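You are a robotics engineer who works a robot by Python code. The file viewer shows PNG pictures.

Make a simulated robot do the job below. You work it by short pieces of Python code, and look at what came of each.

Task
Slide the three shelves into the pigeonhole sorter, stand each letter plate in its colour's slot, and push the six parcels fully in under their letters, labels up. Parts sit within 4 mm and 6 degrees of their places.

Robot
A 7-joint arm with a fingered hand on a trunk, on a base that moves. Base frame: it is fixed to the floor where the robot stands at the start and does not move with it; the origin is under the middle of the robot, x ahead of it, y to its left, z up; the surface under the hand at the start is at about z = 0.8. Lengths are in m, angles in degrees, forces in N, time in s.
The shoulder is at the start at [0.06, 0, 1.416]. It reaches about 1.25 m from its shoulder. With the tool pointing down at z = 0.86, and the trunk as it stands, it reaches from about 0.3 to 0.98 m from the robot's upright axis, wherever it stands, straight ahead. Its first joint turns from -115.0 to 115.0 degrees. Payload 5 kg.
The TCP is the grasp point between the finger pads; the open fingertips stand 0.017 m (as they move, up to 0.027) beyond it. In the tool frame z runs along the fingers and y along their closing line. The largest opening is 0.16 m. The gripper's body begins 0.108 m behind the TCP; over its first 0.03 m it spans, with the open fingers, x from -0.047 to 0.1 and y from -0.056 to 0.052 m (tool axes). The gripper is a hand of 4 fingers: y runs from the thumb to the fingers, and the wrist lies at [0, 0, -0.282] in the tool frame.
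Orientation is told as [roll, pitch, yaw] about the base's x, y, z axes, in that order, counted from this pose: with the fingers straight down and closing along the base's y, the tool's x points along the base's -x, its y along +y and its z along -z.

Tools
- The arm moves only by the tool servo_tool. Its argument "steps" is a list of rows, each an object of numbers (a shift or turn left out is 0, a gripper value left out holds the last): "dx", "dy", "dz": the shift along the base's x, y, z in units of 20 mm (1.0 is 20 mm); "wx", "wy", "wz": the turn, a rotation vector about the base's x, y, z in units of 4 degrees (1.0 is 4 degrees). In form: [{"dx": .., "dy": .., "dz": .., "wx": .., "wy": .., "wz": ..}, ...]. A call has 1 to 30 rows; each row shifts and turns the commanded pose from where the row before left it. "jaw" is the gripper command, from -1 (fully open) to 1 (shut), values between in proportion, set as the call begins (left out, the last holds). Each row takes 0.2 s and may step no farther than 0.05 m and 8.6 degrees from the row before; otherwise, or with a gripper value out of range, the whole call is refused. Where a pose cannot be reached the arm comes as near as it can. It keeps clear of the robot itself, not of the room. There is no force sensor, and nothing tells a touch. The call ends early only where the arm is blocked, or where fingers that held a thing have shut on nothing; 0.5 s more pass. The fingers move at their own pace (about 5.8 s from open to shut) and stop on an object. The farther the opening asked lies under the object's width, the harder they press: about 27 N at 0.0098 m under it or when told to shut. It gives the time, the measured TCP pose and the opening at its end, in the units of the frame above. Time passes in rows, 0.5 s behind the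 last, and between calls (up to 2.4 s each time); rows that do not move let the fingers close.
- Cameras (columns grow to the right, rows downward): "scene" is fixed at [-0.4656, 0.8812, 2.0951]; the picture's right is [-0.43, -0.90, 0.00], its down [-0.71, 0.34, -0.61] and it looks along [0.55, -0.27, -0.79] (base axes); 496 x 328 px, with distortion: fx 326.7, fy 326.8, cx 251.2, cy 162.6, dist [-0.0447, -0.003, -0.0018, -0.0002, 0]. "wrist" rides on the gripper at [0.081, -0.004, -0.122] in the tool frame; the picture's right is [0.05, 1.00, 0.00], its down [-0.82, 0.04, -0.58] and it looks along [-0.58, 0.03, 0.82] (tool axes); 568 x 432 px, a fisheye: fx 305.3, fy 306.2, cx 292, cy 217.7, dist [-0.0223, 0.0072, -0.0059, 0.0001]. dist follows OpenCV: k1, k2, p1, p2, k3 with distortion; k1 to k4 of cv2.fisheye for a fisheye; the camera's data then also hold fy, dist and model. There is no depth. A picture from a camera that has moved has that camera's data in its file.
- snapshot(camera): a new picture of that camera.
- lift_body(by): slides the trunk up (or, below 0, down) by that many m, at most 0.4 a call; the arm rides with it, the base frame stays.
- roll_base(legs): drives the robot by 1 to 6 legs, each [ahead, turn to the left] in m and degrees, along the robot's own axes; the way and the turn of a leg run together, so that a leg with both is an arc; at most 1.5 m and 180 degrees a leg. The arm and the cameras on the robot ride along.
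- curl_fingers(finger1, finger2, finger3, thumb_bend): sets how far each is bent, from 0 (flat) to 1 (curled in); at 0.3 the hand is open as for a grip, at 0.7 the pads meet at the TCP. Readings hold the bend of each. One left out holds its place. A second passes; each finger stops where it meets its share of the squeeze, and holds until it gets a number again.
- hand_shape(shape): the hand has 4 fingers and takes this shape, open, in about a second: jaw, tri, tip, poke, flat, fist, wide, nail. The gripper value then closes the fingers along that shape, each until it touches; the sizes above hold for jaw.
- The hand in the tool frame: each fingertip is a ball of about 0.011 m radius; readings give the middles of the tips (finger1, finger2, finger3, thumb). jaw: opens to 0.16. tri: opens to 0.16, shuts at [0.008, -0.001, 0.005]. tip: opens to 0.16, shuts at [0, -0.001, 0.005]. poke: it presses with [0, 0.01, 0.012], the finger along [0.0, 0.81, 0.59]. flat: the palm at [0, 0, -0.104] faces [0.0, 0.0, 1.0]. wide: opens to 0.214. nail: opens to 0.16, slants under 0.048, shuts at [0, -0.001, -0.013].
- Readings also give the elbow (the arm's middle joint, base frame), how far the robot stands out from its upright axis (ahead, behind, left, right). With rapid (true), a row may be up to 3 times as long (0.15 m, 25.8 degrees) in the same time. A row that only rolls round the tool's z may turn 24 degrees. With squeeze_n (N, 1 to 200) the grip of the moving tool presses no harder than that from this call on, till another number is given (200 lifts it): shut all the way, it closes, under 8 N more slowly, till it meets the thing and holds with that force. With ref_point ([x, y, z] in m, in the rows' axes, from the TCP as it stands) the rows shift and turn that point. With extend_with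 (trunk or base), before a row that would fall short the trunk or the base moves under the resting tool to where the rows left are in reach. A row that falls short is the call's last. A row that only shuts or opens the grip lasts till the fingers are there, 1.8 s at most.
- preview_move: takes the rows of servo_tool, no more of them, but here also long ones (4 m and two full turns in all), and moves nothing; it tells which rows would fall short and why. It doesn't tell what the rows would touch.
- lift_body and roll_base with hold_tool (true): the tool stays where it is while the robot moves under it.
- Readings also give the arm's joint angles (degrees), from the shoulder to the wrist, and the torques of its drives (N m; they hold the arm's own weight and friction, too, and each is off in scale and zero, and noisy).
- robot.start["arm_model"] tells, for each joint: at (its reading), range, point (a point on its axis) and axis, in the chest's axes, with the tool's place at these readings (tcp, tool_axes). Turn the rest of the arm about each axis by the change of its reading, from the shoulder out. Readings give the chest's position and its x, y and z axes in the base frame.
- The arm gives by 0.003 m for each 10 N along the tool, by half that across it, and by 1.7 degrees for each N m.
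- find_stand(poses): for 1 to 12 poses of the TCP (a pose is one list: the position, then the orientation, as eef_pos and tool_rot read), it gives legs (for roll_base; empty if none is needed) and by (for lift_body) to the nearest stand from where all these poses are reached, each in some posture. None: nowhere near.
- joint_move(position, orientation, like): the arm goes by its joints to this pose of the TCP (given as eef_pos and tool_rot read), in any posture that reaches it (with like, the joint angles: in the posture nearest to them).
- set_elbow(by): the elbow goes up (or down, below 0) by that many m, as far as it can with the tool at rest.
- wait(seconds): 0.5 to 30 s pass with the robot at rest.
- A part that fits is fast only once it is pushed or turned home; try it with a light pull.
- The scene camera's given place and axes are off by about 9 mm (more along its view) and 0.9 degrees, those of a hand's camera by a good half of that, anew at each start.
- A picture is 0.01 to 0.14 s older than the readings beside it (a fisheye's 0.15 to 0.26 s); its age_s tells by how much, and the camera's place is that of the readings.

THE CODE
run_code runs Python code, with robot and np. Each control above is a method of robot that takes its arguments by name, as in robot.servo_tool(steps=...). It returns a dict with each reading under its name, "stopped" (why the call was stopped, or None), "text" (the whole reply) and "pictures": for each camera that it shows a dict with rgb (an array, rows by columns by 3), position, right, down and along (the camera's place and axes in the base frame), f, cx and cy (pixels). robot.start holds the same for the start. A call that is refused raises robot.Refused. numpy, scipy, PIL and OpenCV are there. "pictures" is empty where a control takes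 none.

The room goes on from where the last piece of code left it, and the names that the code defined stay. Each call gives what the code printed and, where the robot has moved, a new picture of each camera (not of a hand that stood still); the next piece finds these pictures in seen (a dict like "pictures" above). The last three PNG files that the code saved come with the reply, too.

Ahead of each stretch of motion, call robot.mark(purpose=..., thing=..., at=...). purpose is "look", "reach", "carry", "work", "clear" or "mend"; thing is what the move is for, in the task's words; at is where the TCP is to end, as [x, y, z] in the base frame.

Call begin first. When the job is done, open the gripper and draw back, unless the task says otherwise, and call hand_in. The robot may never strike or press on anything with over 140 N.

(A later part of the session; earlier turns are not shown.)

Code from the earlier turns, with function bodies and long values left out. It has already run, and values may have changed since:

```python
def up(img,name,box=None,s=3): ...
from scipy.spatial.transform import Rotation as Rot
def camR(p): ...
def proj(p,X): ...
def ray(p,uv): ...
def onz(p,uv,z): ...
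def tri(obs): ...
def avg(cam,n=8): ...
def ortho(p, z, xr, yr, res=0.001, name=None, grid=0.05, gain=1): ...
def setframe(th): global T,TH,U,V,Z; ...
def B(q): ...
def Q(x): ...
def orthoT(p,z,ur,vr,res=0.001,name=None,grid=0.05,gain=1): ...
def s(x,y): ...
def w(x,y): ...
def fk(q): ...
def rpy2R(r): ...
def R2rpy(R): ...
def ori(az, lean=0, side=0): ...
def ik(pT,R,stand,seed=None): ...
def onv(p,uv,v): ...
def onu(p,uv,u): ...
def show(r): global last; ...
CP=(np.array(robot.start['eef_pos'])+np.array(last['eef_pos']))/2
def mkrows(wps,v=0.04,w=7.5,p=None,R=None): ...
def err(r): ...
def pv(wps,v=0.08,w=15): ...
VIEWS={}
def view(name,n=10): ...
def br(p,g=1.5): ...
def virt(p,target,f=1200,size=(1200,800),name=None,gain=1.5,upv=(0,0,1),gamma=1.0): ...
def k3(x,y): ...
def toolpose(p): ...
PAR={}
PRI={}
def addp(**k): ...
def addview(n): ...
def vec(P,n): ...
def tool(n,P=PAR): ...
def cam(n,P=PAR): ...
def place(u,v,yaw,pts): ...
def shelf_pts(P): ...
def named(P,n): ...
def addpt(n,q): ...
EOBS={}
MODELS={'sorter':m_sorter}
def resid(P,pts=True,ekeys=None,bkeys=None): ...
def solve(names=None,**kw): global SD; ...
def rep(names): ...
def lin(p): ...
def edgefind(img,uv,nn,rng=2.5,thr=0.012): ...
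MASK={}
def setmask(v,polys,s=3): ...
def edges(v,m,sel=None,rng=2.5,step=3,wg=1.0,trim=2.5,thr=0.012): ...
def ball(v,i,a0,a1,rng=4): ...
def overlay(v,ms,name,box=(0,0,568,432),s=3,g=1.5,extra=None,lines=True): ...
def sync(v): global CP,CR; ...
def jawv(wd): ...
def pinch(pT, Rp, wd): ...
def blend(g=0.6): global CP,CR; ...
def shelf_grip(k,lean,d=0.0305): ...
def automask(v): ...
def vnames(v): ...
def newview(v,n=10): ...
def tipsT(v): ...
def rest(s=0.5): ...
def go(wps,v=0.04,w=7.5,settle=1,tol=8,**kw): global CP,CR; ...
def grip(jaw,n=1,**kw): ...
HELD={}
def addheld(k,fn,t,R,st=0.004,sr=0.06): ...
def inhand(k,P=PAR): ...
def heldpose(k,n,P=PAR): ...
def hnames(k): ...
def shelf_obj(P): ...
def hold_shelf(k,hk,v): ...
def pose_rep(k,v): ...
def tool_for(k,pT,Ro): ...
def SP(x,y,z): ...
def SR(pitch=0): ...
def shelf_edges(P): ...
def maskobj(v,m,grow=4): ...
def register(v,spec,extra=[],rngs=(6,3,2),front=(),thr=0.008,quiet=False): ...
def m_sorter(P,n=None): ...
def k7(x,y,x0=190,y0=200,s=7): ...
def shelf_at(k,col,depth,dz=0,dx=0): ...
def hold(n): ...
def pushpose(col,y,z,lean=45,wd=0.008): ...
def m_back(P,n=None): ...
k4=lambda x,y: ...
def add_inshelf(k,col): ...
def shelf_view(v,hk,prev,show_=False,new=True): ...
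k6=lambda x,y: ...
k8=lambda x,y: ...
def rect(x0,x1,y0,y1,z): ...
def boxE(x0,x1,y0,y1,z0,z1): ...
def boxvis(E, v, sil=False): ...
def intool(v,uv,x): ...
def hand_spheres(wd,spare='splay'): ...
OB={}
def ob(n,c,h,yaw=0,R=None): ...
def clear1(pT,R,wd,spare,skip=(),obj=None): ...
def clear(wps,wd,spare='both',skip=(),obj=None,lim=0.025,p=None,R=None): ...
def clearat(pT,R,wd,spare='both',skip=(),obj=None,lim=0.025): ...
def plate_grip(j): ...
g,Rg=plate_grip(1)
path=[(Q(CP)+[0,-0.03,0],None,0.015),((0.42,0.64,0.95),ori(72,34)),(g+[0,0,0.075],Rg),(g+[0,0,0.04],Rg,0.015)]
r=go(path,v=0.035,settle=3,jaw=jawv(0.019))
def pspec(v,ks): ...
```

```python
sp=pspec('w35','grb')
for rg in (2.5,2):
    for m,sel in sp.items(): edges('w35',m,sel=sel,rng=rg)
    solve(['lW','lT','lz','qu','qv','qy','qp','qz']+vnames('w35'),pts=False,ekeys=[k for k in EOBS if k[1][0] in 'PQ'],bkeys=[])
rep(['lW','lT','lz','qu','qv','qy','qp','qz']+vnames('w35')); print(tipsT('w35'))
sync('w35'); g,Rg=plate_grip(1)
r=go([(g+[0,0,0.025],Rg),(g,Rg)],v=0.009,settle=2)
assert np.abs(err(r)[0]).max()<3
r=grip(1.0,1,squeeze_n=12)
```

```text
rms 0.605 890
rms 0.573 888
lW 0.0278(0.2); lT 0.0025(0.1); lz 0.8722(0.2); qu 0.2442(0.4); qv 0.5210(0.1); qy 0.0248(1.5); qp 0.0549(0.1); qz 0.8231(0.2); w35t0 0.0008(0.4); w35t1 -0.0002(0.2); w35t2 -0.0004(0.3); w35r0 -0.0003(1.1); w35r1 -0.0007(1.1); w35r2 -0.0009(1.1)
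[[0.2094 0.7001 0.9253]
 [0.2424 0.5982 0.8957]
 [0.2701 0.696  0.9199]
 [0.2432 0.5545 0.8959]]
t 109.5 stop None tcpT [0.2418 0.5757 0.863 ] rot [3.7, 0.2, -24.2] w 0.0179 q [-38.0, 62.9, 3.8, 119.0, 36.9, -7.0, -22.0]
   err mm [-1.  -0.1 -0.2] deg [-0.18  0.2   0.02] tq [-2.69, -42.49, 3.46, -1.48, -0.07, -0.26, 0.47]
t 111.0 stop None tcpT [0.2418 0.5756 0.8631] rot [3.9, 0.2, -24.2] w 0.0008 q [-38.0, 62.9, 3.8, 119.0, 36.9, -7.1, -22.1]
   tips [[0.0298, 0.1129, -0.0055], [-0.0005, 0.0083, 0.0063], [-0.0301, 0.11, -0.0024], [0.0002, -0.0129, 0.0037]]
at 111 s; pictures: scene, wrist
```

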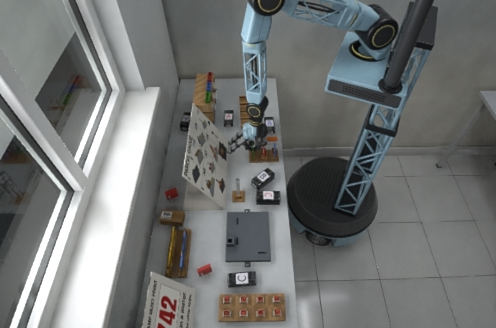

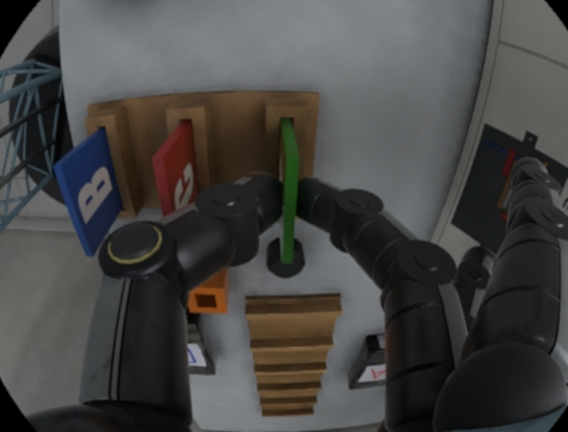

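```python
def plate_obj(P): return np.array(boxE(-P['lW'],P['lW'],-P['lT'],P['lT'],0.014-P['lH']+0.005,0.014))
def hold_plate(j,hk,v):
    t,R=tool(v); o=place(PAR['qu'],PAR['qv'],PAR['qy'],(0,j*PAR['qp'],PAR['lz']-0.014)); Ro=T@Rot.from_euler('z',PAR['qy']).as_matrix()
    addheld(hk,plate_obj,R.T@(o-t),R.T@Ro,st=0.0015,sr=0.04)
def plate_at(k,col,h,dx=0,dy=0): return tool_for(k,SP(col*PAR['pit']+dx,PAR['hv']+dy,PAR['hz']+h+PAR['lH']-0.014),SR())
PAR['lH']=PRI['lH']=0.067
newview('w36'); register('w36',pspec('w36','rb'),rngs=(3,2)); hold_plate(1,'h36','w36'); sync('w36')
robot.mark(purpose='carry',thing='green letter plate',at=B(plate_at('h36',-1,-0.017)[0]).tolist())
r=go([(Q(CP)+[0,0,0.024],None,0.008),(Q(CP)+[0,0,0.036],None,0.012)],settle=3); print(r['fingertips'])
newview('w37'); addheld('h37',plate_obj,*inhand('h36'),st=0.0015,sr=0.04)
overlay('w37',['h37'],'a.png',(220,90,360,280),5,g=2)
```

```text
rms 1.054 92
rms 0.593 148
tool [0.2437 0.576  0.8642] vs cmd [0.9 0.2 1. ] [-0.03  0.13 -0.01] vs read [1.6 0.8 0.4]
t 112.5 stop None tcpT [0.2423 0.5741 0.8996] rot [3.9, 0.2, -24.2] w 0.0007 q [-39.5, 58.5, 2.3, 121.5, 37.4, -4.7, -21.6]
   err mm [-1.4 -1.9 -0.6] deg [0.05 0.07 0.03] tq [-2.39, -41.79, 3.22, -2.67, -0.06, -0.53, 0.44]
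[[0.0299, 0.1003, 0.0029], [-0.0005, 0.0083, 0.0063], [-0.0311, 0.103, 0.0021], [0.0002, -0.0129, 0.0037]]
at 113 s; pictures: scene, wrist, a.png
```

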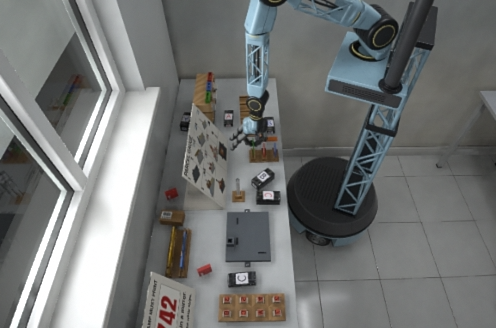

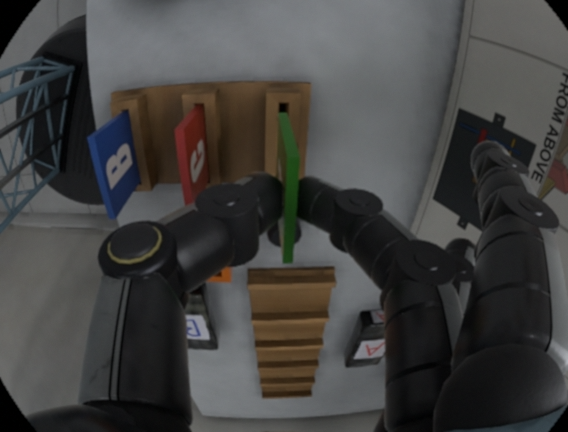

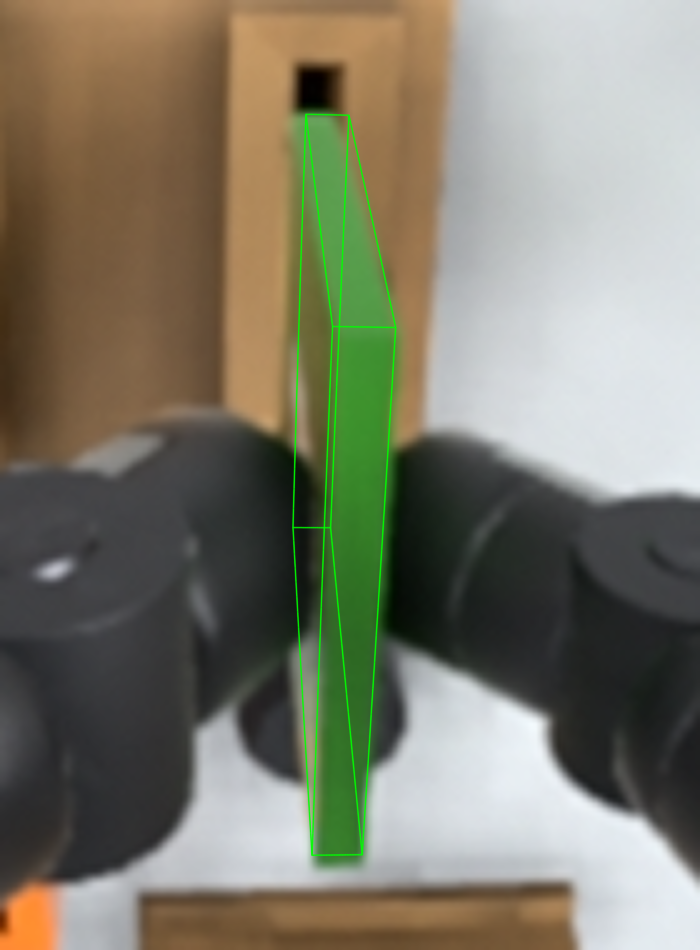

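```python
PE=[0,1,2,3,4,7,11]
def fit_plate(v,hk,prev):
    addheld(hk,plate_obj,*inhand(prev),st=0.001,sr=0.03)
    m=MASK[v]; MASK[v]=m*0
    for rg in (4,2.5,1.5):
        edges(v,hk,sel=PE,rng=rg,trim=2,step=2); solve(hnames(hk),pts=False,ekeys=[(v,hk)],bkeys=[])
    MASK[v]=m
def objpts(k):
    t,R=inhand(k); E=HELD[k][0](PAR); ts=np.linspace(0,1,5)[:,None,None]
    return (E[:,0]*(1-ts)+E[:,1]*ts).reshape(-1,3)@R.T+t
fit_plate('w37','h37','h36'); register('w37',pspec('w37','rb'),rngs=(3,2)); pose_rep('h37','w37'); sync('w37')
b=plate_at('h37',-1,0.008)
path=[((0.37,0.64,1.06),None),(b[0]+[-0.01,-0.05,0.022],b[1]),(b[0]+[0,0,0.014],b[1],0.02),(*b,0.006)]
clear(path,0.0,obj=objpts('h37'),skip=['plateg'],lim=0.04)
r=go(path,v=0.035,settle=3); print(r['fingertips'])
newview('w38'); fit_plate('w38','h38','h37')
overlay('w38',['h38','Hg','Hb','Hr','roof','sorter'],'a.png',(130,30,480,330),4,g=2)
```

```text
rms 0.99 57
rms 0.445 59
rms 0.283 59
rms 1.73 87
rms 1.019 82
tool [0.2408 0.5748 0.8996] vs cmd [-2.9 -1.2 -0.6] [-0.02  0.06  0.14] vs read [-0.9  0.8 -0.6]
h37 pos [0.2399 0.5744 0.8951] rot xyz [-1.7   0.89  1.52] in-hand shift [ 0.  -0.2 -1.6] [-1.68  0.83 -0.02]
clear: holders 12(obj@1.0), stand 27(obj@0.01), sorter 30(obj@1.0), plater 35(thumb@0.01)
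t 116.8 stop None tcpT [0.4656 0.8001 1.0771] rot [5.6, -0.7, -25.9] w 0.0005 q [-31.2, 49.4, -17.9, 99.1, 27.1, 30.0, -26.4]
   err mm [ 2.9  0.4 -1.4] deg [ 0.06 -0.01 -0.28] tq [-2.04, -46.34, -2.45, -11.68, 0.15, -0.54, 0.39]
[[0.0311, 0.0984, 0.0033], [-0.0005, 0.0083, 0.0063], [-0.0311, 0.103, 0.0021], [0.0002, -0.0129, 0.0037]]
rms 0.892 55
rms 0.508 57
rms 0.32 59
at 117 s; pictures: scene, wrist, a.png
```

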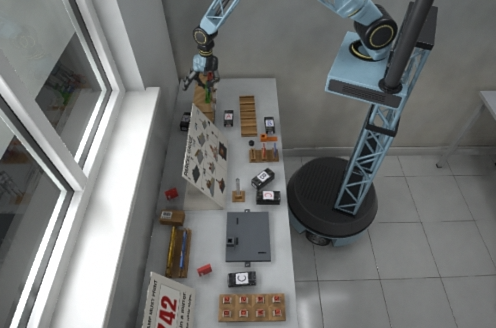

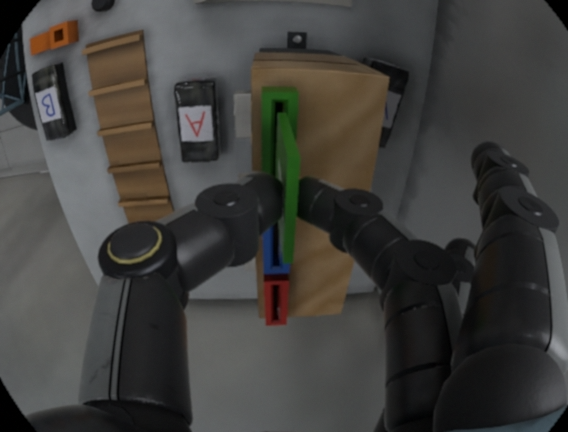

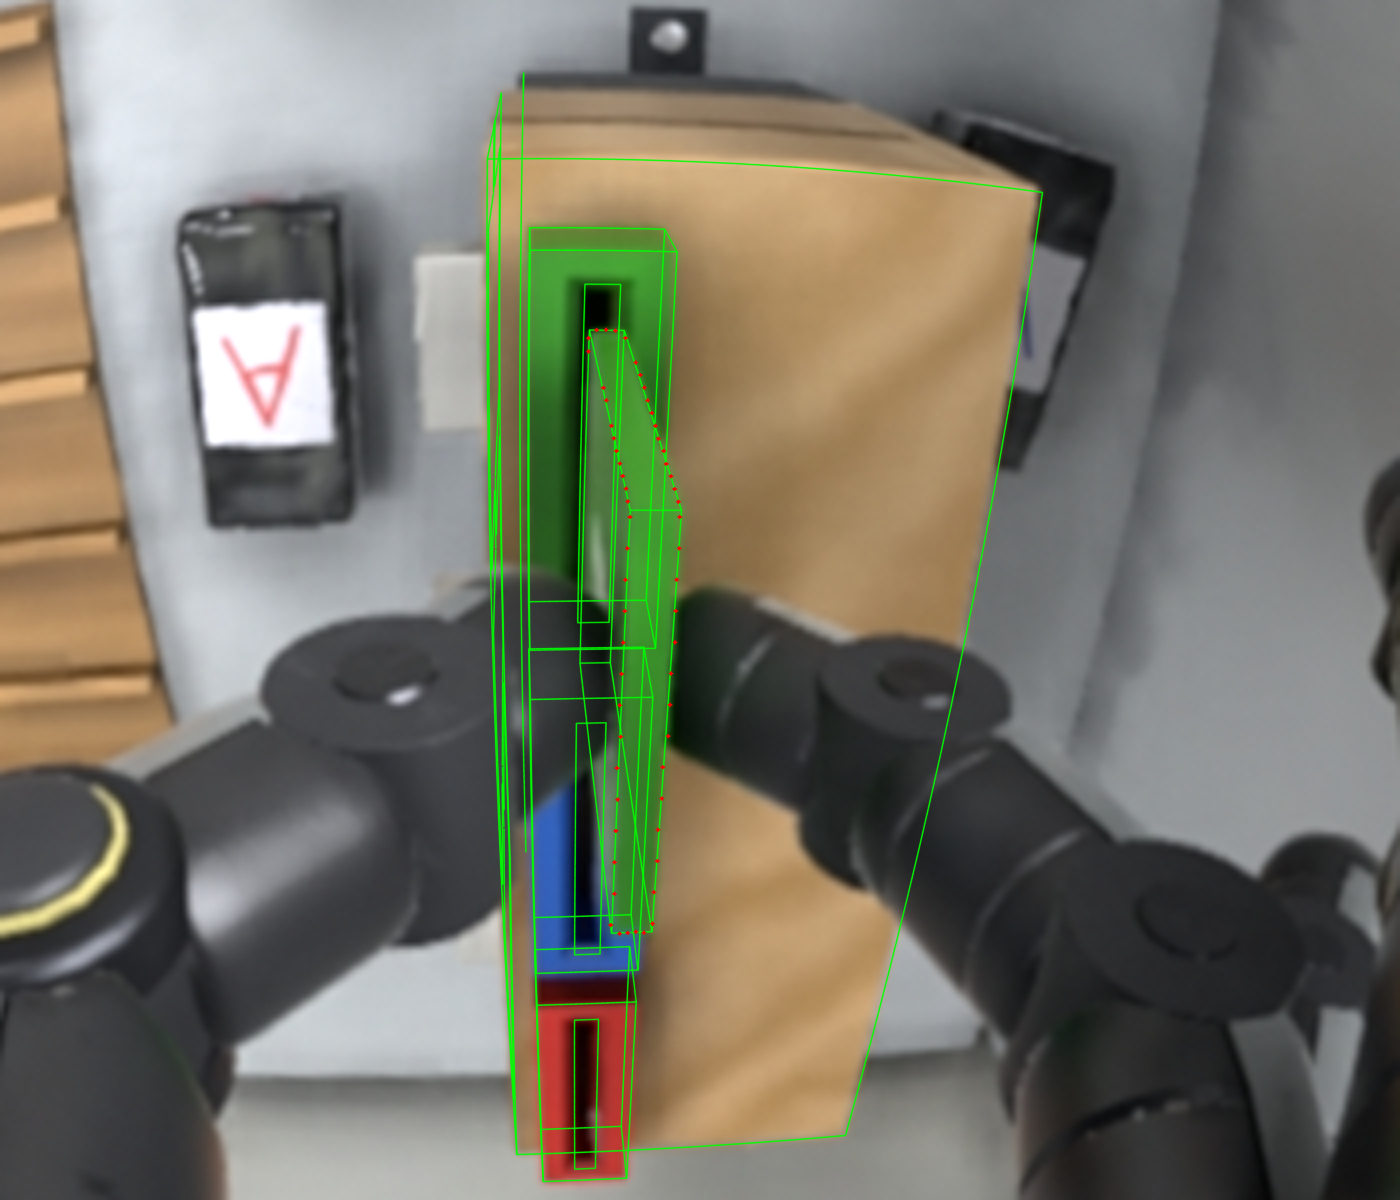

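```python
def reg_top(v,hk,ks=('Hg','Hb','Hr')):
    m=MASK[v].copy(); MASK[v]=m|maskobj(v,hk,3)
    sp={k:[i for i in boxvis(MODELS[k](PAR,v)[:12],v,True)] for k in ks}; sp['roof']=[0,1,2]
    register(v,sp,rngs=(3,2)); MASK[v]=m
    t,R=heldpose(hk,v); pose_rep(hk,v); print('foot',Q(t+R@[0,0,0.014-PAR['lH']])-SP(0,PAR['hv'],PAR['hz']))
reg_top('w38','h38'); sync('w38')
r=go([plate_at('h38',-1,0.003),plate_at('h38',-1,0.0)],v=0.004,settle=3)
newview('w39'); fit_plate('w39','h39','h38'); reg_top('w39','h39')
up(br(VIEWS['w39'],2.2),'a.png',(245,75,325,185),8)
```

```text
rms 0.49 118
rms 0.442 116
tool [0.4651 0.8003 1.0778] vs cmd [ 2.3  0.6 -0.8] [ 0.07 -0.01 -0.31] vs read [ 0.3  0.2 -0.1]
h38 pos [0.464  0.7999 1.0737] rot xyz [-0.62 -0.14 -0.39] in-hand shift [ 0.3 -0.1 -0.4] [-0.68 -0.13 -0.1 ]
foot [-0.0777 -0.0001  0.0076]
t 118.1 stop None tcpT [0.4649 0.7989 1.0705] rot [6.2, -0.7, -25.4] w 0.0005 q [-30.8, 49.7, -17.1, 99.5, 27.3, 28.6, -27.2]
   err mm [ 1.8 -0.8  0.3] deg [-0.02 -0.14  0.13] tq [-1.97, -46.11, 0.29, -11.5, -0.02, -0.49, 0.42]
rms 0.768 55
rms 0.514 60
rms 0.352 61
rms 0.64 121
rms 0.507 120
tool [0.4638 0.7991 1.071 ] vs cmd [ 0.7 -0.7  0.8] [-0.12 -0.16  0.08] vs read [-0.2 -0.   0.1]
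h39 pos [0.4625 0.7987 1.0671] rot xyz [-0.06 -0.32  0.08] in-hand shift [ 0.2 -0.  -0.2] [ 0.06 -0.16 -0.02]
foot [-0.079  -0.0008  0.0011]
at 118 s; pictures: scene, wrist, a.png
```

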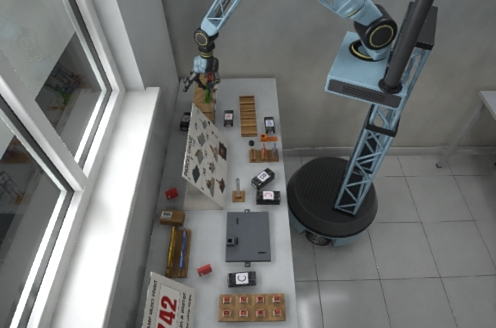

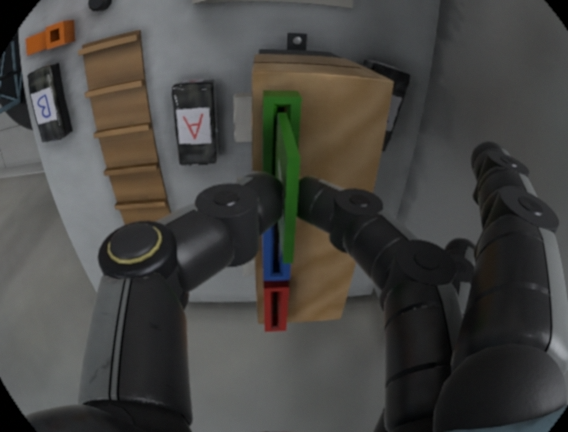

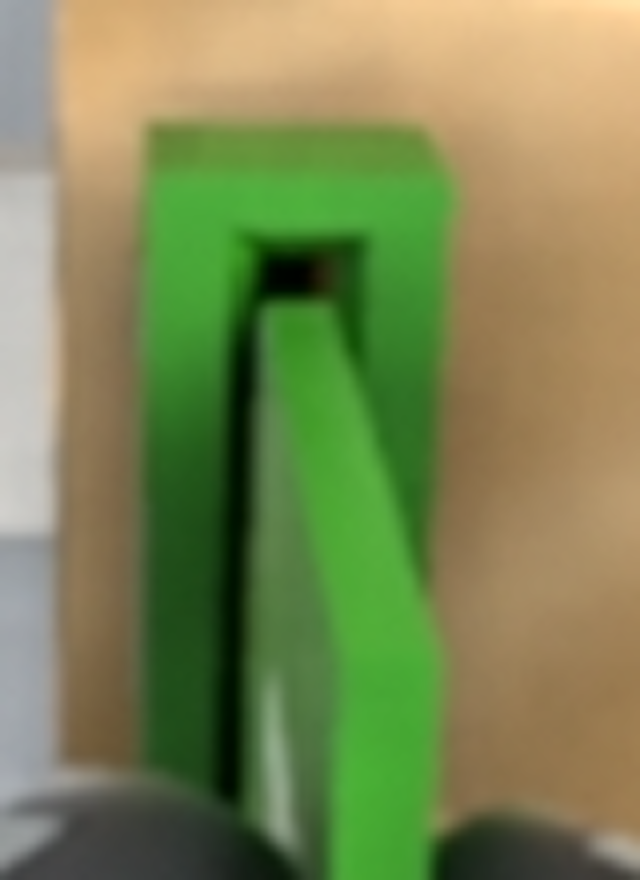

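```python
sync('w39')
r=go([plate_at('h39',-1,-0.003),plate_at('h39',-1,-0.0205)],v=0.0035,settle=3); print(r['fingertips'])
newview('w40'); fit_plate('w40','h40','h39'); reg_top('w40','h40')
overlay('w40',['h40','Hg'],'a.png',(240,75,330,275),5,g=2.2)
```

```text
t 120.2 stop None tcpT [0.4635 0.8005 1.0518] rot [6.1, -0.2, -25.4] w 0.0006 q [-29.6, 51.3, -15.7, 98.9, 27.8, 27.4, -27.9]
   err mm [0.1 0.7 2.4] deg [-0.07  0.2   0.11] tq [-0.57, -43.1, -2.77, -9.97, -0.22, -0.72, 0.59]
[[0.0311, 0.0984, 0.0033], [-0.0005, 0.0083, 0.0063], [-0.0311, 0.103, 0.0021], [0.0002, -0.0129, 0.0037]]
rms 1.277 59
rms 0.599 60
rms 0.356 59
rms 0.66 126
rms 0.528 124
tool [0.4627 0.8003 1.0525] vs cmd [-0.6  0.6  3. ] [-0.07  0.23  0.09] vs read [ 0.3 -0.2 -0.5]
h40 pos [0.4621 0.8003 1.048 ] rot xyz [-0.35 -1.02  0.  ] in-hand shift [-0.7  0.2  0.6] [-0.28 -1.25 -0.11]
foot [-0.0788  0.0005 -0.018 ]
at 120 s; pictures: scene, wrist, a.png
```

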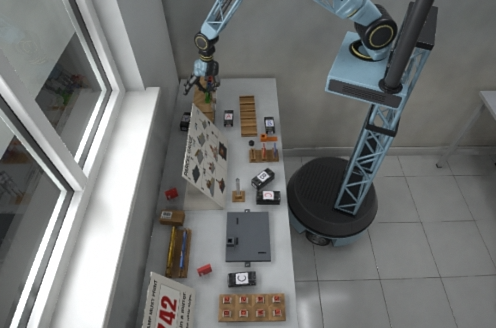

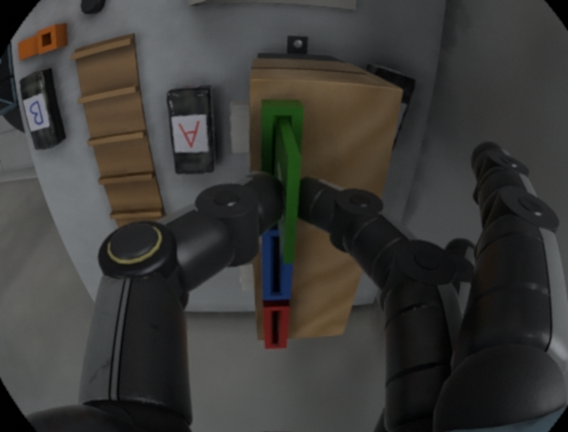

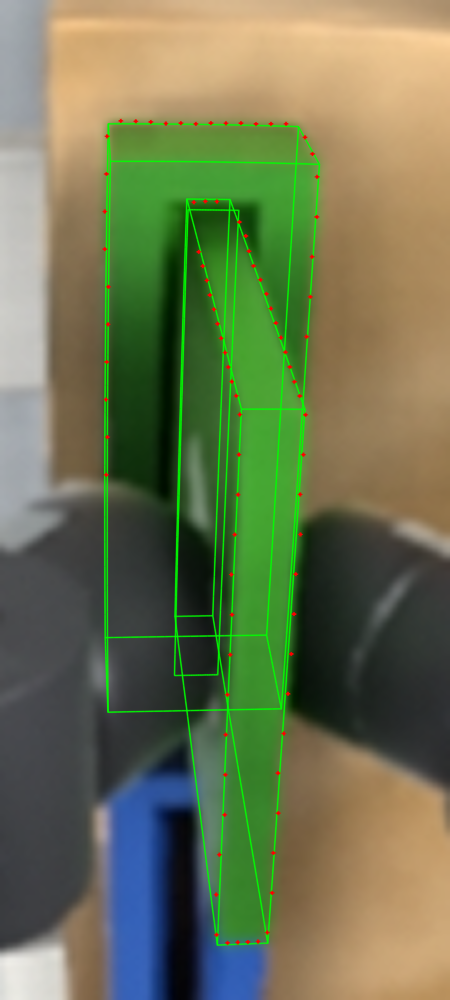

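```python
del OB['plateg']; ob('Pg',(0.462,0.7994,1.036),(0.028,0.003,0.026))
robot.mark(purpose='clear',thing='green letter plate',at=(CP+[0,0,0.05]).tolist())
up_=Q(CP)+[0,0,0.052]
r=go([(Q(CP)+[0,0,0.002],None)]+[(Q(CP)+[0,0,0.002],None)]*3+[(Q(CP)+[0,0,0.012],None,0.01),(up_,None,0.02)],settle=2,jaw=jawv(0.019))
newview('w41')
for k,col in (('Ig',-1),('Ib',0),('Ir',1)):
    addp(**{k+'x':(0,0.002),k+'y':(0,0.002),k+'z':(0,0.004)})
    MODELS[k]=lambda P,n,k=k,col=col: place(P['su'],P['sv'],P['sy'],np.array(boxE(-P['lW'],P['lW'],-P['lT'],P['lT'],P['hz'],P['hz']+0.049))+[col*P['pit']+P[k+'x'],P['hv']+P[k+'y'],P[k+'z']])
overlay('w41',['Ig'],'a.png',(220,30,440,260),4,g=2)
g,Rg=plate_grip(0)
path=[((0.40,0.64,1.10),None),(g+[0.01,0.005,0.085],Rg),(g+[0,0,0.04],Rg,0.015)]
if clear(path+[(g,Rg)],0.018,lim=0.03)>0.003:
    robot.mark(purpose='reach',thing='red letter plate',at=B(g).tolist())
    r=go(path,v=0.04,settle=3)
    newview('w42'); register('w42',pspec('w42','rb'),rngs=(3,2))
```

```text
t 122.5 stop None tcpT [0.464  0.8006 1.1029] rot [6.1, -0.2, -25.4] w 0.0193 q [-31.5, 47.0, -18.5, 99.6, 27.0, 31.5, -27.0]
   err mm [0.7 0.9 1.5] deg [-0.07  0.2   0.11] tq [-2.18, -44.36, -2.24, -11.78, -0.01, -0.53, 0.62]
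clear: plater 6(thumb@0.98), plateb 6(thumb@1.0), stand 21(thumb@1.0), Pg 24(f2@0.05)
t 126.2 stop None tcpT [0.2442 0.5216 0.9029] rot [3.9, 0.1, -24.2] w 0.0193 q [-36.3, 58.1, 7.5, 128.1, 36.6, -12.3, -21.1]
   err mm [ 0.1  0.7 -0.3] deg [0.02 0.1  0.02] tq [-2.8, -40.37, 3.85, -1.01, 0.06, -0.49, 0.4]
rms 1.4 123
rms 0.845 183
tool [0.2451 0.5232 0.903 ] vs cmd [ 0.9  2.2 -0.2] [-0.07  0.06  0.09] vs read [ 1.   1.8 -0.6]
at 126 s; pictures: scene, wrist, a.png
```

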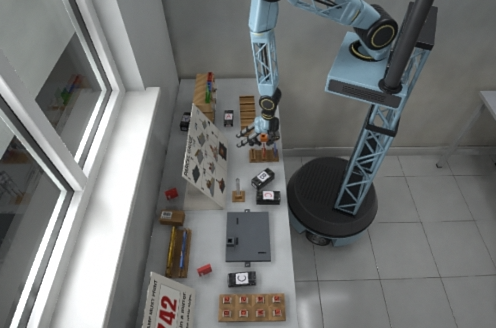

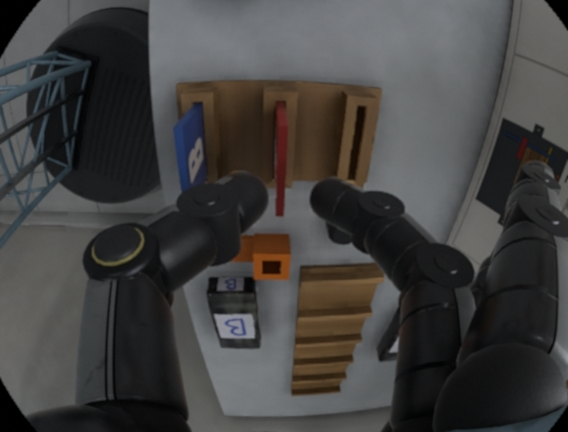

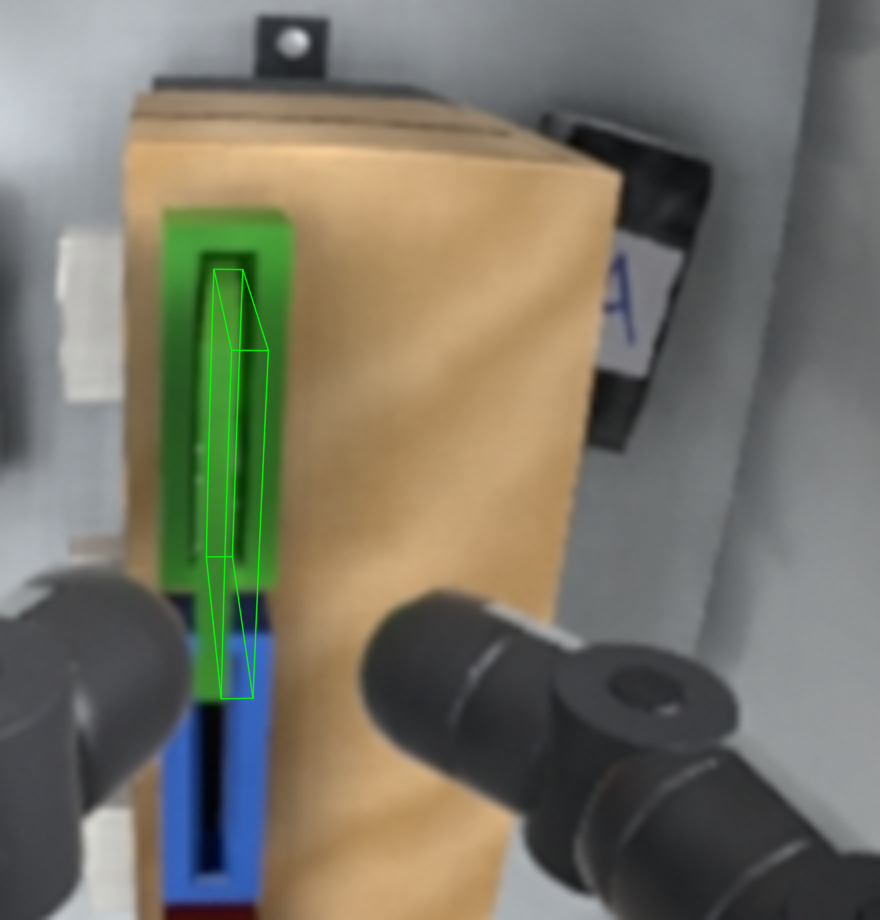

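```python
def m_inplate(P,k,col):
    E=np.array(boxE(-P['lW'],P['lW'],-P['lT'],P['lT'],0,0.049)); E=E@Rot.from_euler('x',P[k+'a']).as_matrix().T
    return place(P['su'],P['sv'],P['sy'],E+[col*P['pit']+P[k+'x'],P['hv']+P[k+'y'],P['hz']+P[k+'z']])
for k,col in (('Ig',-1),('Ib',0),('Ir',1)):
    addp(**{k+'a':(0,0.1),k+'y':(0,0.0006),k+'x':(0,0.0007)}); MODELS[k]=lambda P,n,k=k,col=col: m_inplate(P,k,col)
PAR['Iga']=0.07; PAR['Igy']=-0.0005
v='w41'; m=MASK[v].copy(); MASK[v]=m|maskobj(v,'Ig',3)
sp={k:boxvis(MODELS[k](PAR,v)[:12],v,True) for k in ('Hg','Hb','Hr')}; sp['roof']=[0,1,2]
register(v,sp,rngs=(3,2)); MASK[v]=m*0
for rg in (2,1.5): edges(v,'Ig',sel=[0,1,2,4,7],rng=rg,step=2); solve(['Iga','Igy','Igz','Igx'],pts=False,ekeys=[(v,'Ig')],bkeys=[])
rep(['Iga','Igy','Igz','Igx']); print(np.degrees(PAR['Iga'])); MASK[v]=m
overlay('w41',['Ig','Hg'],'a.png',(250,70,310,220),6,g=2)
register('w42',pspec('w42','rb'),rngs=(4,3,2))
overlay('w42',['Pr','Pb','Qg','Qr','Qb'],'b.png',(160,70,400,230),5,g=2)
```

```text
rms 0.542 144
rms 0.47 143
tool [0.4639 0.8003 1.1033] vs cmd [0.5 0.6 1.8] [-0.07  0.14  0.05] vs read [ 0.4  0.1 -0.4]
rms 0.484 44
rms 0.48 44
Iga 0.0705(6.9); Igy -0.0005(0.3); Igz 0.0016(1.2); Igx -0.0002(0.7)
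4.040142375447184
rms 1.197 180
rms 0.973 189
rms 0.604 170
tool [0.245  0.5233 0.9033] vs cmd [0.9 2.3 0.2] [-0.02  0.06  0.1 ] vs read [ 0.9  1.9 -0.3]
at 126 s; pictures: a.png, b.png
```

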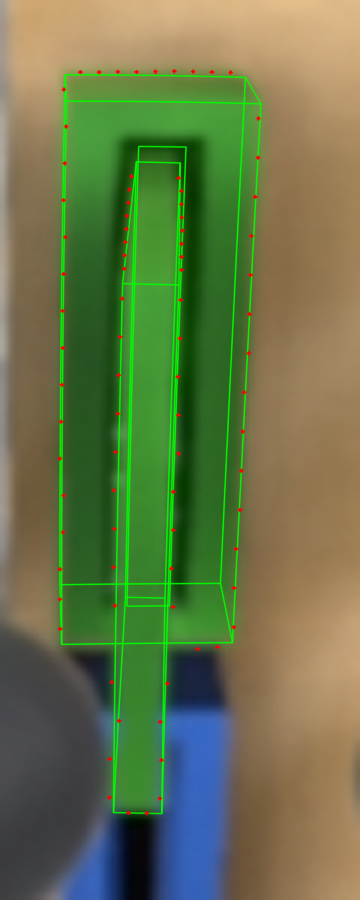

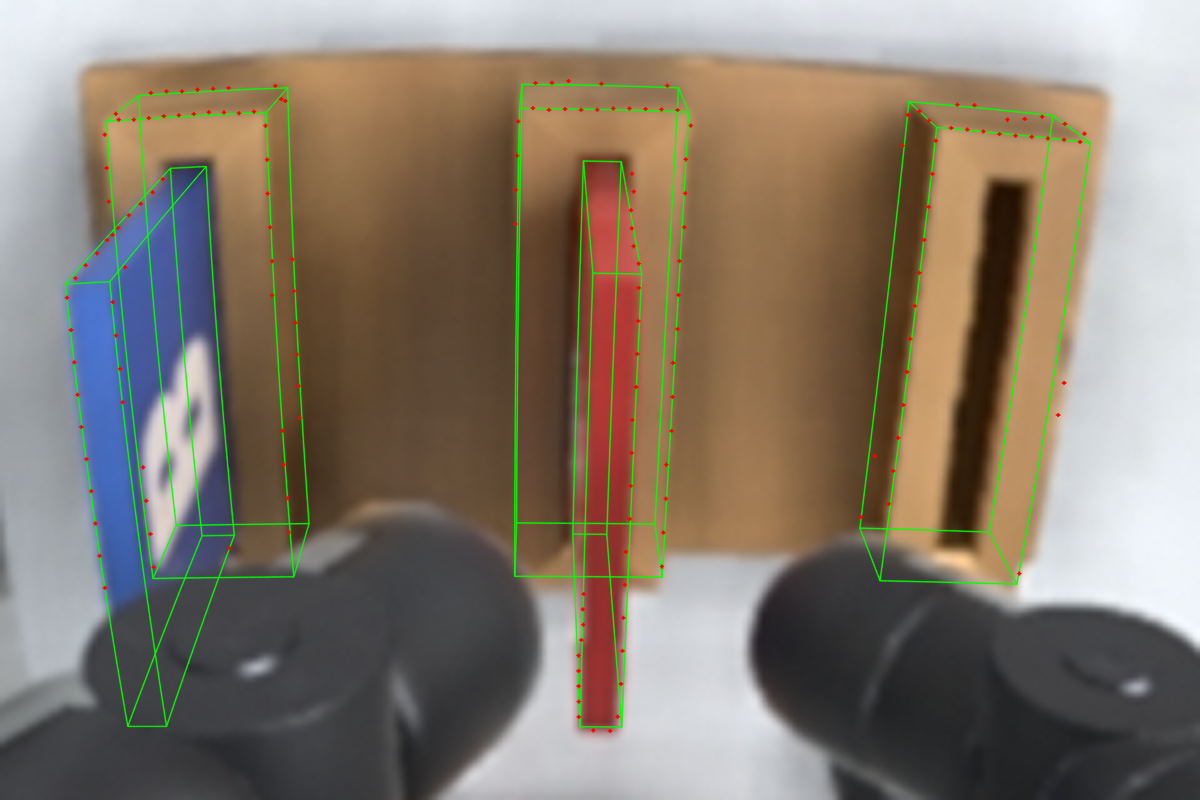

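```python
sync('w42'); g,Rg=plate_grip(0); g=g+[0.0005,0,0]
r=go([(g+[0,0,0.025],Rg),(g,Rg)],v=0.009,settle=2)
assert np.abs(err(r)[0]).max()<3.5
r=grip(1.0,1,squeeze_n=12)
newview('w43'); register('w43',pspec('w43','b'),rngs=(4,3,2)); hold_plate(0,'h43','w43'); sync('w43')
b=plate_at('h43',1,0.008)
robot.mark(purpose='carry',thing='red letter plate',at=B(plate_at('h43',1,-0.018)[0]).tolist())
del OB['plater']
b=tool_for('h39',SP(PAR['pit'],PAR['hv'],PAR['hz']+0.008+PAR['lH']-0.014),SR())
path=[(Q(CP)+[0,0,0.024],None,0.008),(Q(CP)+[0,0.002,0.04],None,0.016),((0.30,0.55,0.97),None),((0.58,0.66,1.09),b[1]),(b[0]+[0,-0.04,0.022],b[1]),(b[0]+[0,0,0.014],b[1],0.02),(*b,0.006)]
clear(path,0.0,obj=objpts('h43'),skip=['stand'],lim=0.04)
r=go(path[:2],settle=0)
sn=r['pictures']['wrist']['rgb'] if 'wrist' in r['pictures'] else robot.snapshot(camera='wrist')['pictures']['wrist']['rgb']
px=sn[225:255,282:296].reshape(-1,3).astype(int); print('red px',((px[:,0]>px[:,1]*1.8)&(px[:,0]>40)).sum())
assert ((px[:,0]>px[:,1]*1.8)&(px[:,0]>40)).sum()>100
r=go(path[2:],v=0.04,settle=3); print(r['fingertips'])
newview('w44'); fit_plate('w44','h44','h39'); reg_top('w44','h44',('Hb','Hr'))
overlay('w44',['h44','Hb','Hr','roof'],'a.png',(200,0,440,280),4,g=2)
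```

```text
t 127.7 stop None tcpT [0.2439 0.5197 0.8635] rot [3.9, 0.1, -24.2] w 0.0193 q [-34.4, 63.5, 9.2, 125.6, 36.0, -15.5, -22.1]
   err mm [-0.7 -1.2  0.3] deg [0.02 0.1  0.02] tq [-3.46, -39.98, 5.93, -1.52, -0.22, -0.4, 0.31]
t 129.4 stop None tcpT [0.2438 0.5199 0.8634] rot [3.9, 0.1, -24.2] w 0.0015 q [-34.4, 63.5, 9.3, 125.6, 36.0, -15.5, -22.1]
   tips [[0.0298, 0.11, -0.0039], [-0.0003, 0.0095, 0.0059], [-0.03, 0.1102, -0.0017], [-0.0007, -0.0132, 0.0027]]
rms 2.035 93
rms 0.744 146
rms 0.486 141
tool [0.2455 0.5215 0.8638] vs cmd [0.9 0.5 0.6] [0.08 0.05 0.12] vs read [ 1.5  2.1 -0.3]
clear: holders 10(obj@1.0), plateb 14(thumb@0.01), table 16(obj@0.01), sorter 28(obj@1.0), Pg 36(f1@0.62)
t 130.9 stop None tcpT [0.2442 0.5212 0.9051] rot [3.9, 0.1, -24.2] w 0.0011 q [-36.0, 58.1, 7.9, 128.3, 37.4, -12.6, -22.1]
   err mm [-1.3 -2.3  1.3] deg [-0.06  0.05 -0.1 ] tq [-2.84, -39.1, 3.33, -3.4, -0.07, -0.29, 0.28]
red px 320
t 135.8 stop None tcpT [0.6205 0.7976 1.0758] rot [6.0, -0.3, -25.8] w 0.001 q [-14.4, 50.6, -12.6, 94.3, 21.7, 31.6, -34.8]
   err mm [-2.6 -2.2 -2.1] deg [-0.17  0.1  -0.29] tq [-3.14, -47.95, -0.9, -10.91, 0.05, -0.47, 0.54]
[[0.0303, 0.0944, 0.0049], [-0.0003, 0.0095, 0.0059], [-0.0294, 0.0995, 0.0031], [0.0002, -0.0124, 0.0045]]
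rms 1.029 60
rms 0.454 60
rms 0.295 62
rms 0.494 91
rms 0.487 93
tool [0.6202 0.7968 1.0769] vs cmd [-2.9 -3.  -1. ] [-0.13  0.06 -0.24] vs read [-0.1 -0.4  0.8]
h44 pos [0.6186 0.7967 1.0732] rot xyz [ 0.25  0.08 -0.34] in-hand shift [ 0.2  0.3 -0.2] [ 0.38  0.02 -0.12]
foot [ 0.0767 -0.0025  0.0072]
at 136 s; pictures: scene, wrist, a.png
```

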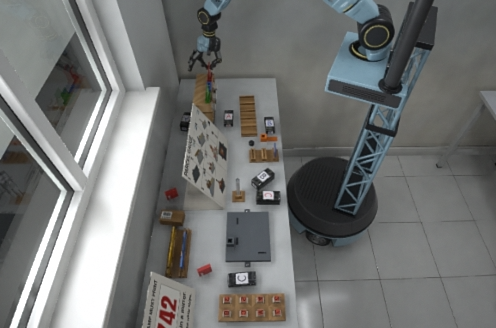

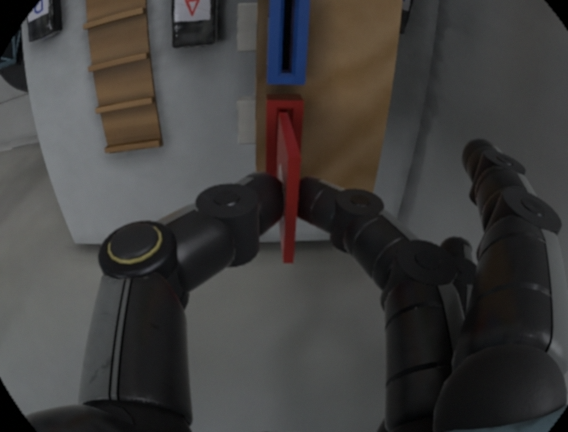

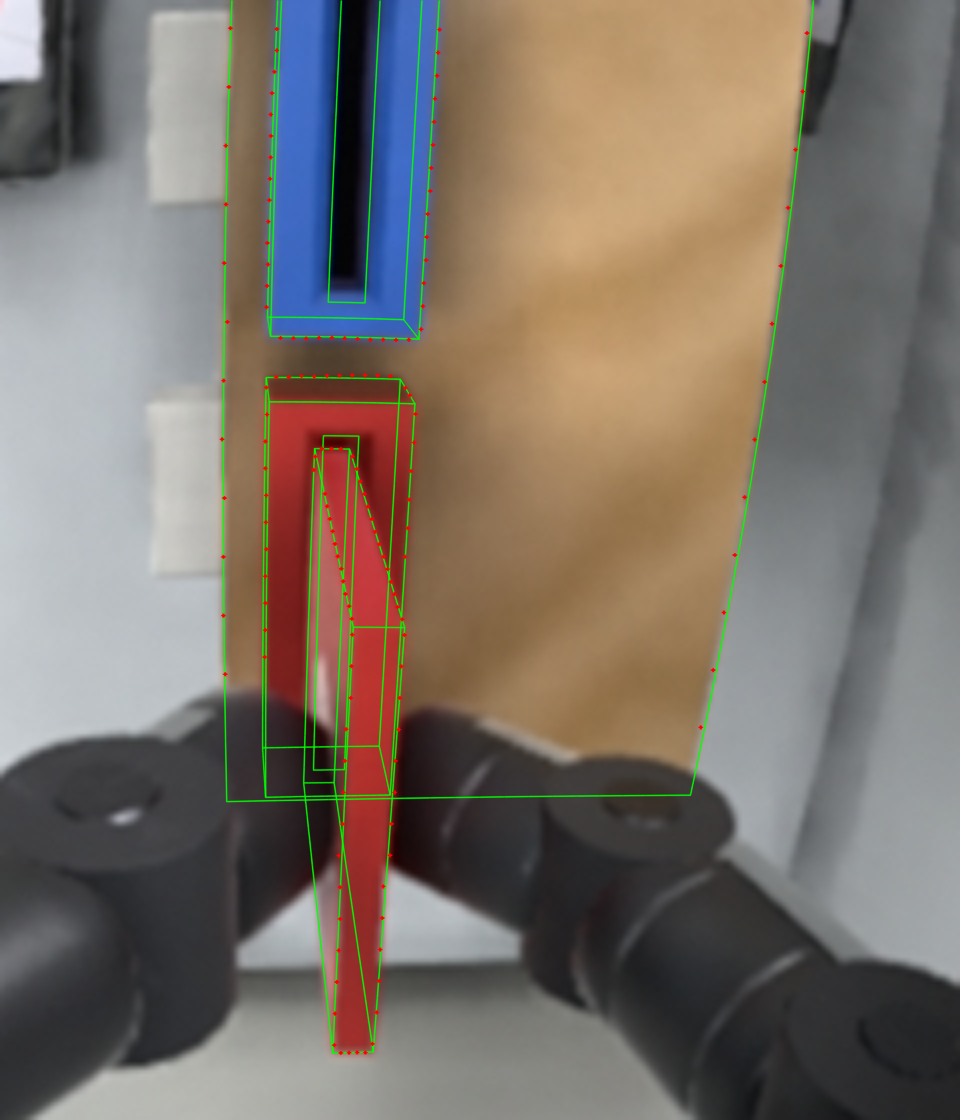

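```python
def foot(hk,v,col):
    t,R=heldpose(hk,v); return Q(t+R@[0,0,0.014-PAR['lH']])-SP(col*PAR['pit'],PAR['hv'],PAR['hz'])
sync('w44')
r=go([plate_at('h44',1,0.003),plate_at('h44',1,0.0)],v=0.004,settle=3)
newview('w45'); fit_plate('w45','h45','h44'); reg_top('w45','h45',('Hb','Hr'))
assert np.abs(foot('h45','w45',1)[:2]).max()<0.002
sync('w45')
r=go([plate_at('h45',1,-0.003),plate_at('h45',1,-0.0195)],v=0.0035,settle=3); print(r['fingertips'])
newview('w46'); PE=[0,1,2,3,4,7]; fit_plate('w46','h46','h45'); PE=[0,1,2,3,4,7,11]; reg_top('w46','h46',('Hb','Hr'))
```

```text
t 137.1 stop None tcpT [0.6228 0.8013 1.0692] rot [6.1, -0.2, -25.2] w 0.001 q [-13.9, 51.6, -12.3, 93.4, 21.5, 31.5, -35.2]
   err mm [-0.4  1.8 -0.6] deg [0.31 0.22 0.19] tq [-1.58, -49.75, -1.08, -13.15, -0.05, -0.61, 0.27]
rms 0.861 59
rms 0.411 59
rms 0.311 60
rms 0.482 92
rms 0.485 92
tool [0.623  0.8006 1.0702] vs cmd [-0.2  1.1  0.4] [0.22 0.09 0.17] vs read [ 0.1 -0.6  0.3]
h45 pos [0.6213 0.8005 1.0666] rot xyz [0.12 0.06 0.23] in-hand shift [ 0.1 -0.  -0.1] [-0.09 -0.03  0.04]
foot [0.0795 0.0012 0.0005]
t 139.2 stop None tcpT [0.6236 0.8003 1.0527] rot [5.7, -0.2, -25.7] w 0.001 q [-13.9, 53.2, -12.1, 92.8, 21.7, 30.9, -34.7]
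   err mm [0.3 0.7 2.6] deg [-0.18  0.19 -0.27] tq [-1.86, -43.8, -2.08, -9.77, -0.14, -0.79, 0.43]
[[0.0303, 0.0944, 0.0049], [-0.0003, 0.0095, 0.0059], [-0.0294, 0.0995, 0.0031], [-0.0002, -0.0134, 0.0037]]
rms 0.886 53
rms 0.251 54
rms 0.254 54
rms 0.497 83
rms 0.526 94
tool [0.6227 0.7997 1.0529] vs cmd [-0.6  0.1  2.8] [-0.24  0.08 -0.27] vs read [-1.5 -0.7  0.2]
h46 pos [0.6212 0.7998 1.0495] rot xyz [-0.87  0.72 -0.27] in-hand shift [-0.2  0.2 -0.2] [-0.63  0.64 -0.02]
foot [ 0.0787 -0.0005 -0.0165]
at 139 s; pictures: scene, wrist
```

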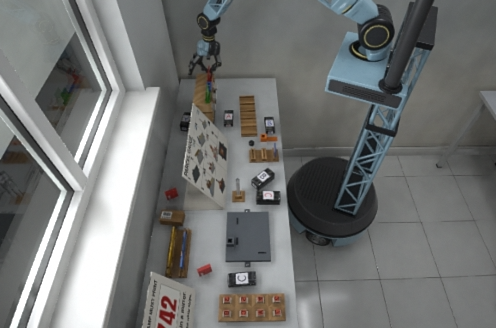

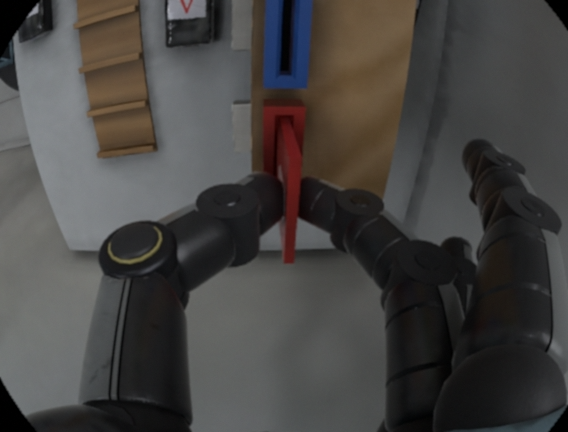

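```python
ob('Pr',(0.6216,0.7994,1.036),(0.028,0.007,0.026)); ob('Pg',(0.462,0.7994,1.036),(0.028,0.007,0.026))
def release_plate(name):
    robot.mark(purpose='clear',thing=name,at=(CP+[0,0,0.052]).tolist())
    q_=Q(CP)
    go([(q_+[0,0,0.002],None)],settle=0)
    return go(hold(4)+[(q_+[0,0,0.012],None,0.01),(q_+[0,0,0.052],None,0.02)],settle=2,jaw=jawv(0.019))
def meas_plate(v,k,ks):
    m=MASK[v].copy(); MASK[v]=m|maskobj(v,k,8)
    sp={h:boxvis(MODELS[h](PAR,v)[:12],v,True) for h in ks}; sp['roof']=[0,1,2]
    register(v,sp,rngs=(3,2)); MASK[v]=m
    overlay(v,[k],'a.png',(240,60,330,230),5,g=2)
release_plate('red letter plate')
newview('w47'); meas_plate('w47','Ir',('Hb','Hr'))
g,Rg=plate_grip(-1)
path=[((0.56,0.635,1.10),None),(g+[0.015,0.01,0.085],Rg),(g+[0,0,0.04],Rg,0.015)]
if clear(path+[(g,Rg)],0.018,lim=0.03)>0.003:
    robot.mark(purpose='reach',thing='blue letter plate',at=B(g).tolist())
    r=go(path,v=0.045,settle=3)
    newview('w48'); register('w48',pspec('w48','b'),rngs=(5,3,2))
```

```text
t 139.6 stop None tcpT [0.6236 0.8006 1.053 ] rot [5.7, -0.2, -25.7] w 0.001 q [-13.9, 53.2, -12.1, 92.8, 21.6, 31.0, -34.7]
   err mm [0.3 1.  0.9] deg [-0.18  0.19 -0.27] tq [-2.11, -46.75, -2.84, -12.1, -0.21, -0.55, 0.32]
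t 142.8 stop None tcpT [0.6235 0.7996 1.1029] rot [5.5, -0.4, -25.7] w 0.0195 q [-14.6, 48.9, -13.3, 93.5, 20.2, 34.5, -33.4]
   err mm [0.2 0.1 0.8] deg [-0.38 -0.01 -0.27] tq [-3.02, -46.74, -0.43, -12.79, 0.01, -0.48, 0.37]
rms 0.453 90
rms 0.393 91
tool [0.6232 0.8001 1.1034] vs cmd [-0.1  0.5  1.3] [-0.4   0.04 -0.29] vs read [-0.2  0.   0.2]
clear: plateb 6(thumb@0.98), stand 21(thumb@1.0), Pr 25(f2@0.05)
t 146.8 stop None tcpT [0.2473 0.4643 0.903 ] rot [3.9, -0.1, -24.5] w 0.0194 q [-32.2, 59.8, 13.6, 134.5, 37.2, -21.6, -21.5]
   err mm [ 1.8 -1.8 -0.2] deg [ 0.02 -0.1  -0.28] tq [-2.67, -39.19, 6.09, 0.09, -0.38, -0.16, 0.44]
rms 2.0 205
rms 1.066 197
rms 0.639 189
tool [0.2486 0.4662 0.9022] vs cmd [ 3.1  0.  -0.9] [ 0.05 -0.17 -0.31] vs read [ 1.4  2.3 -0. ]
at 147 s; pictures: scene, wrist, a.png
```

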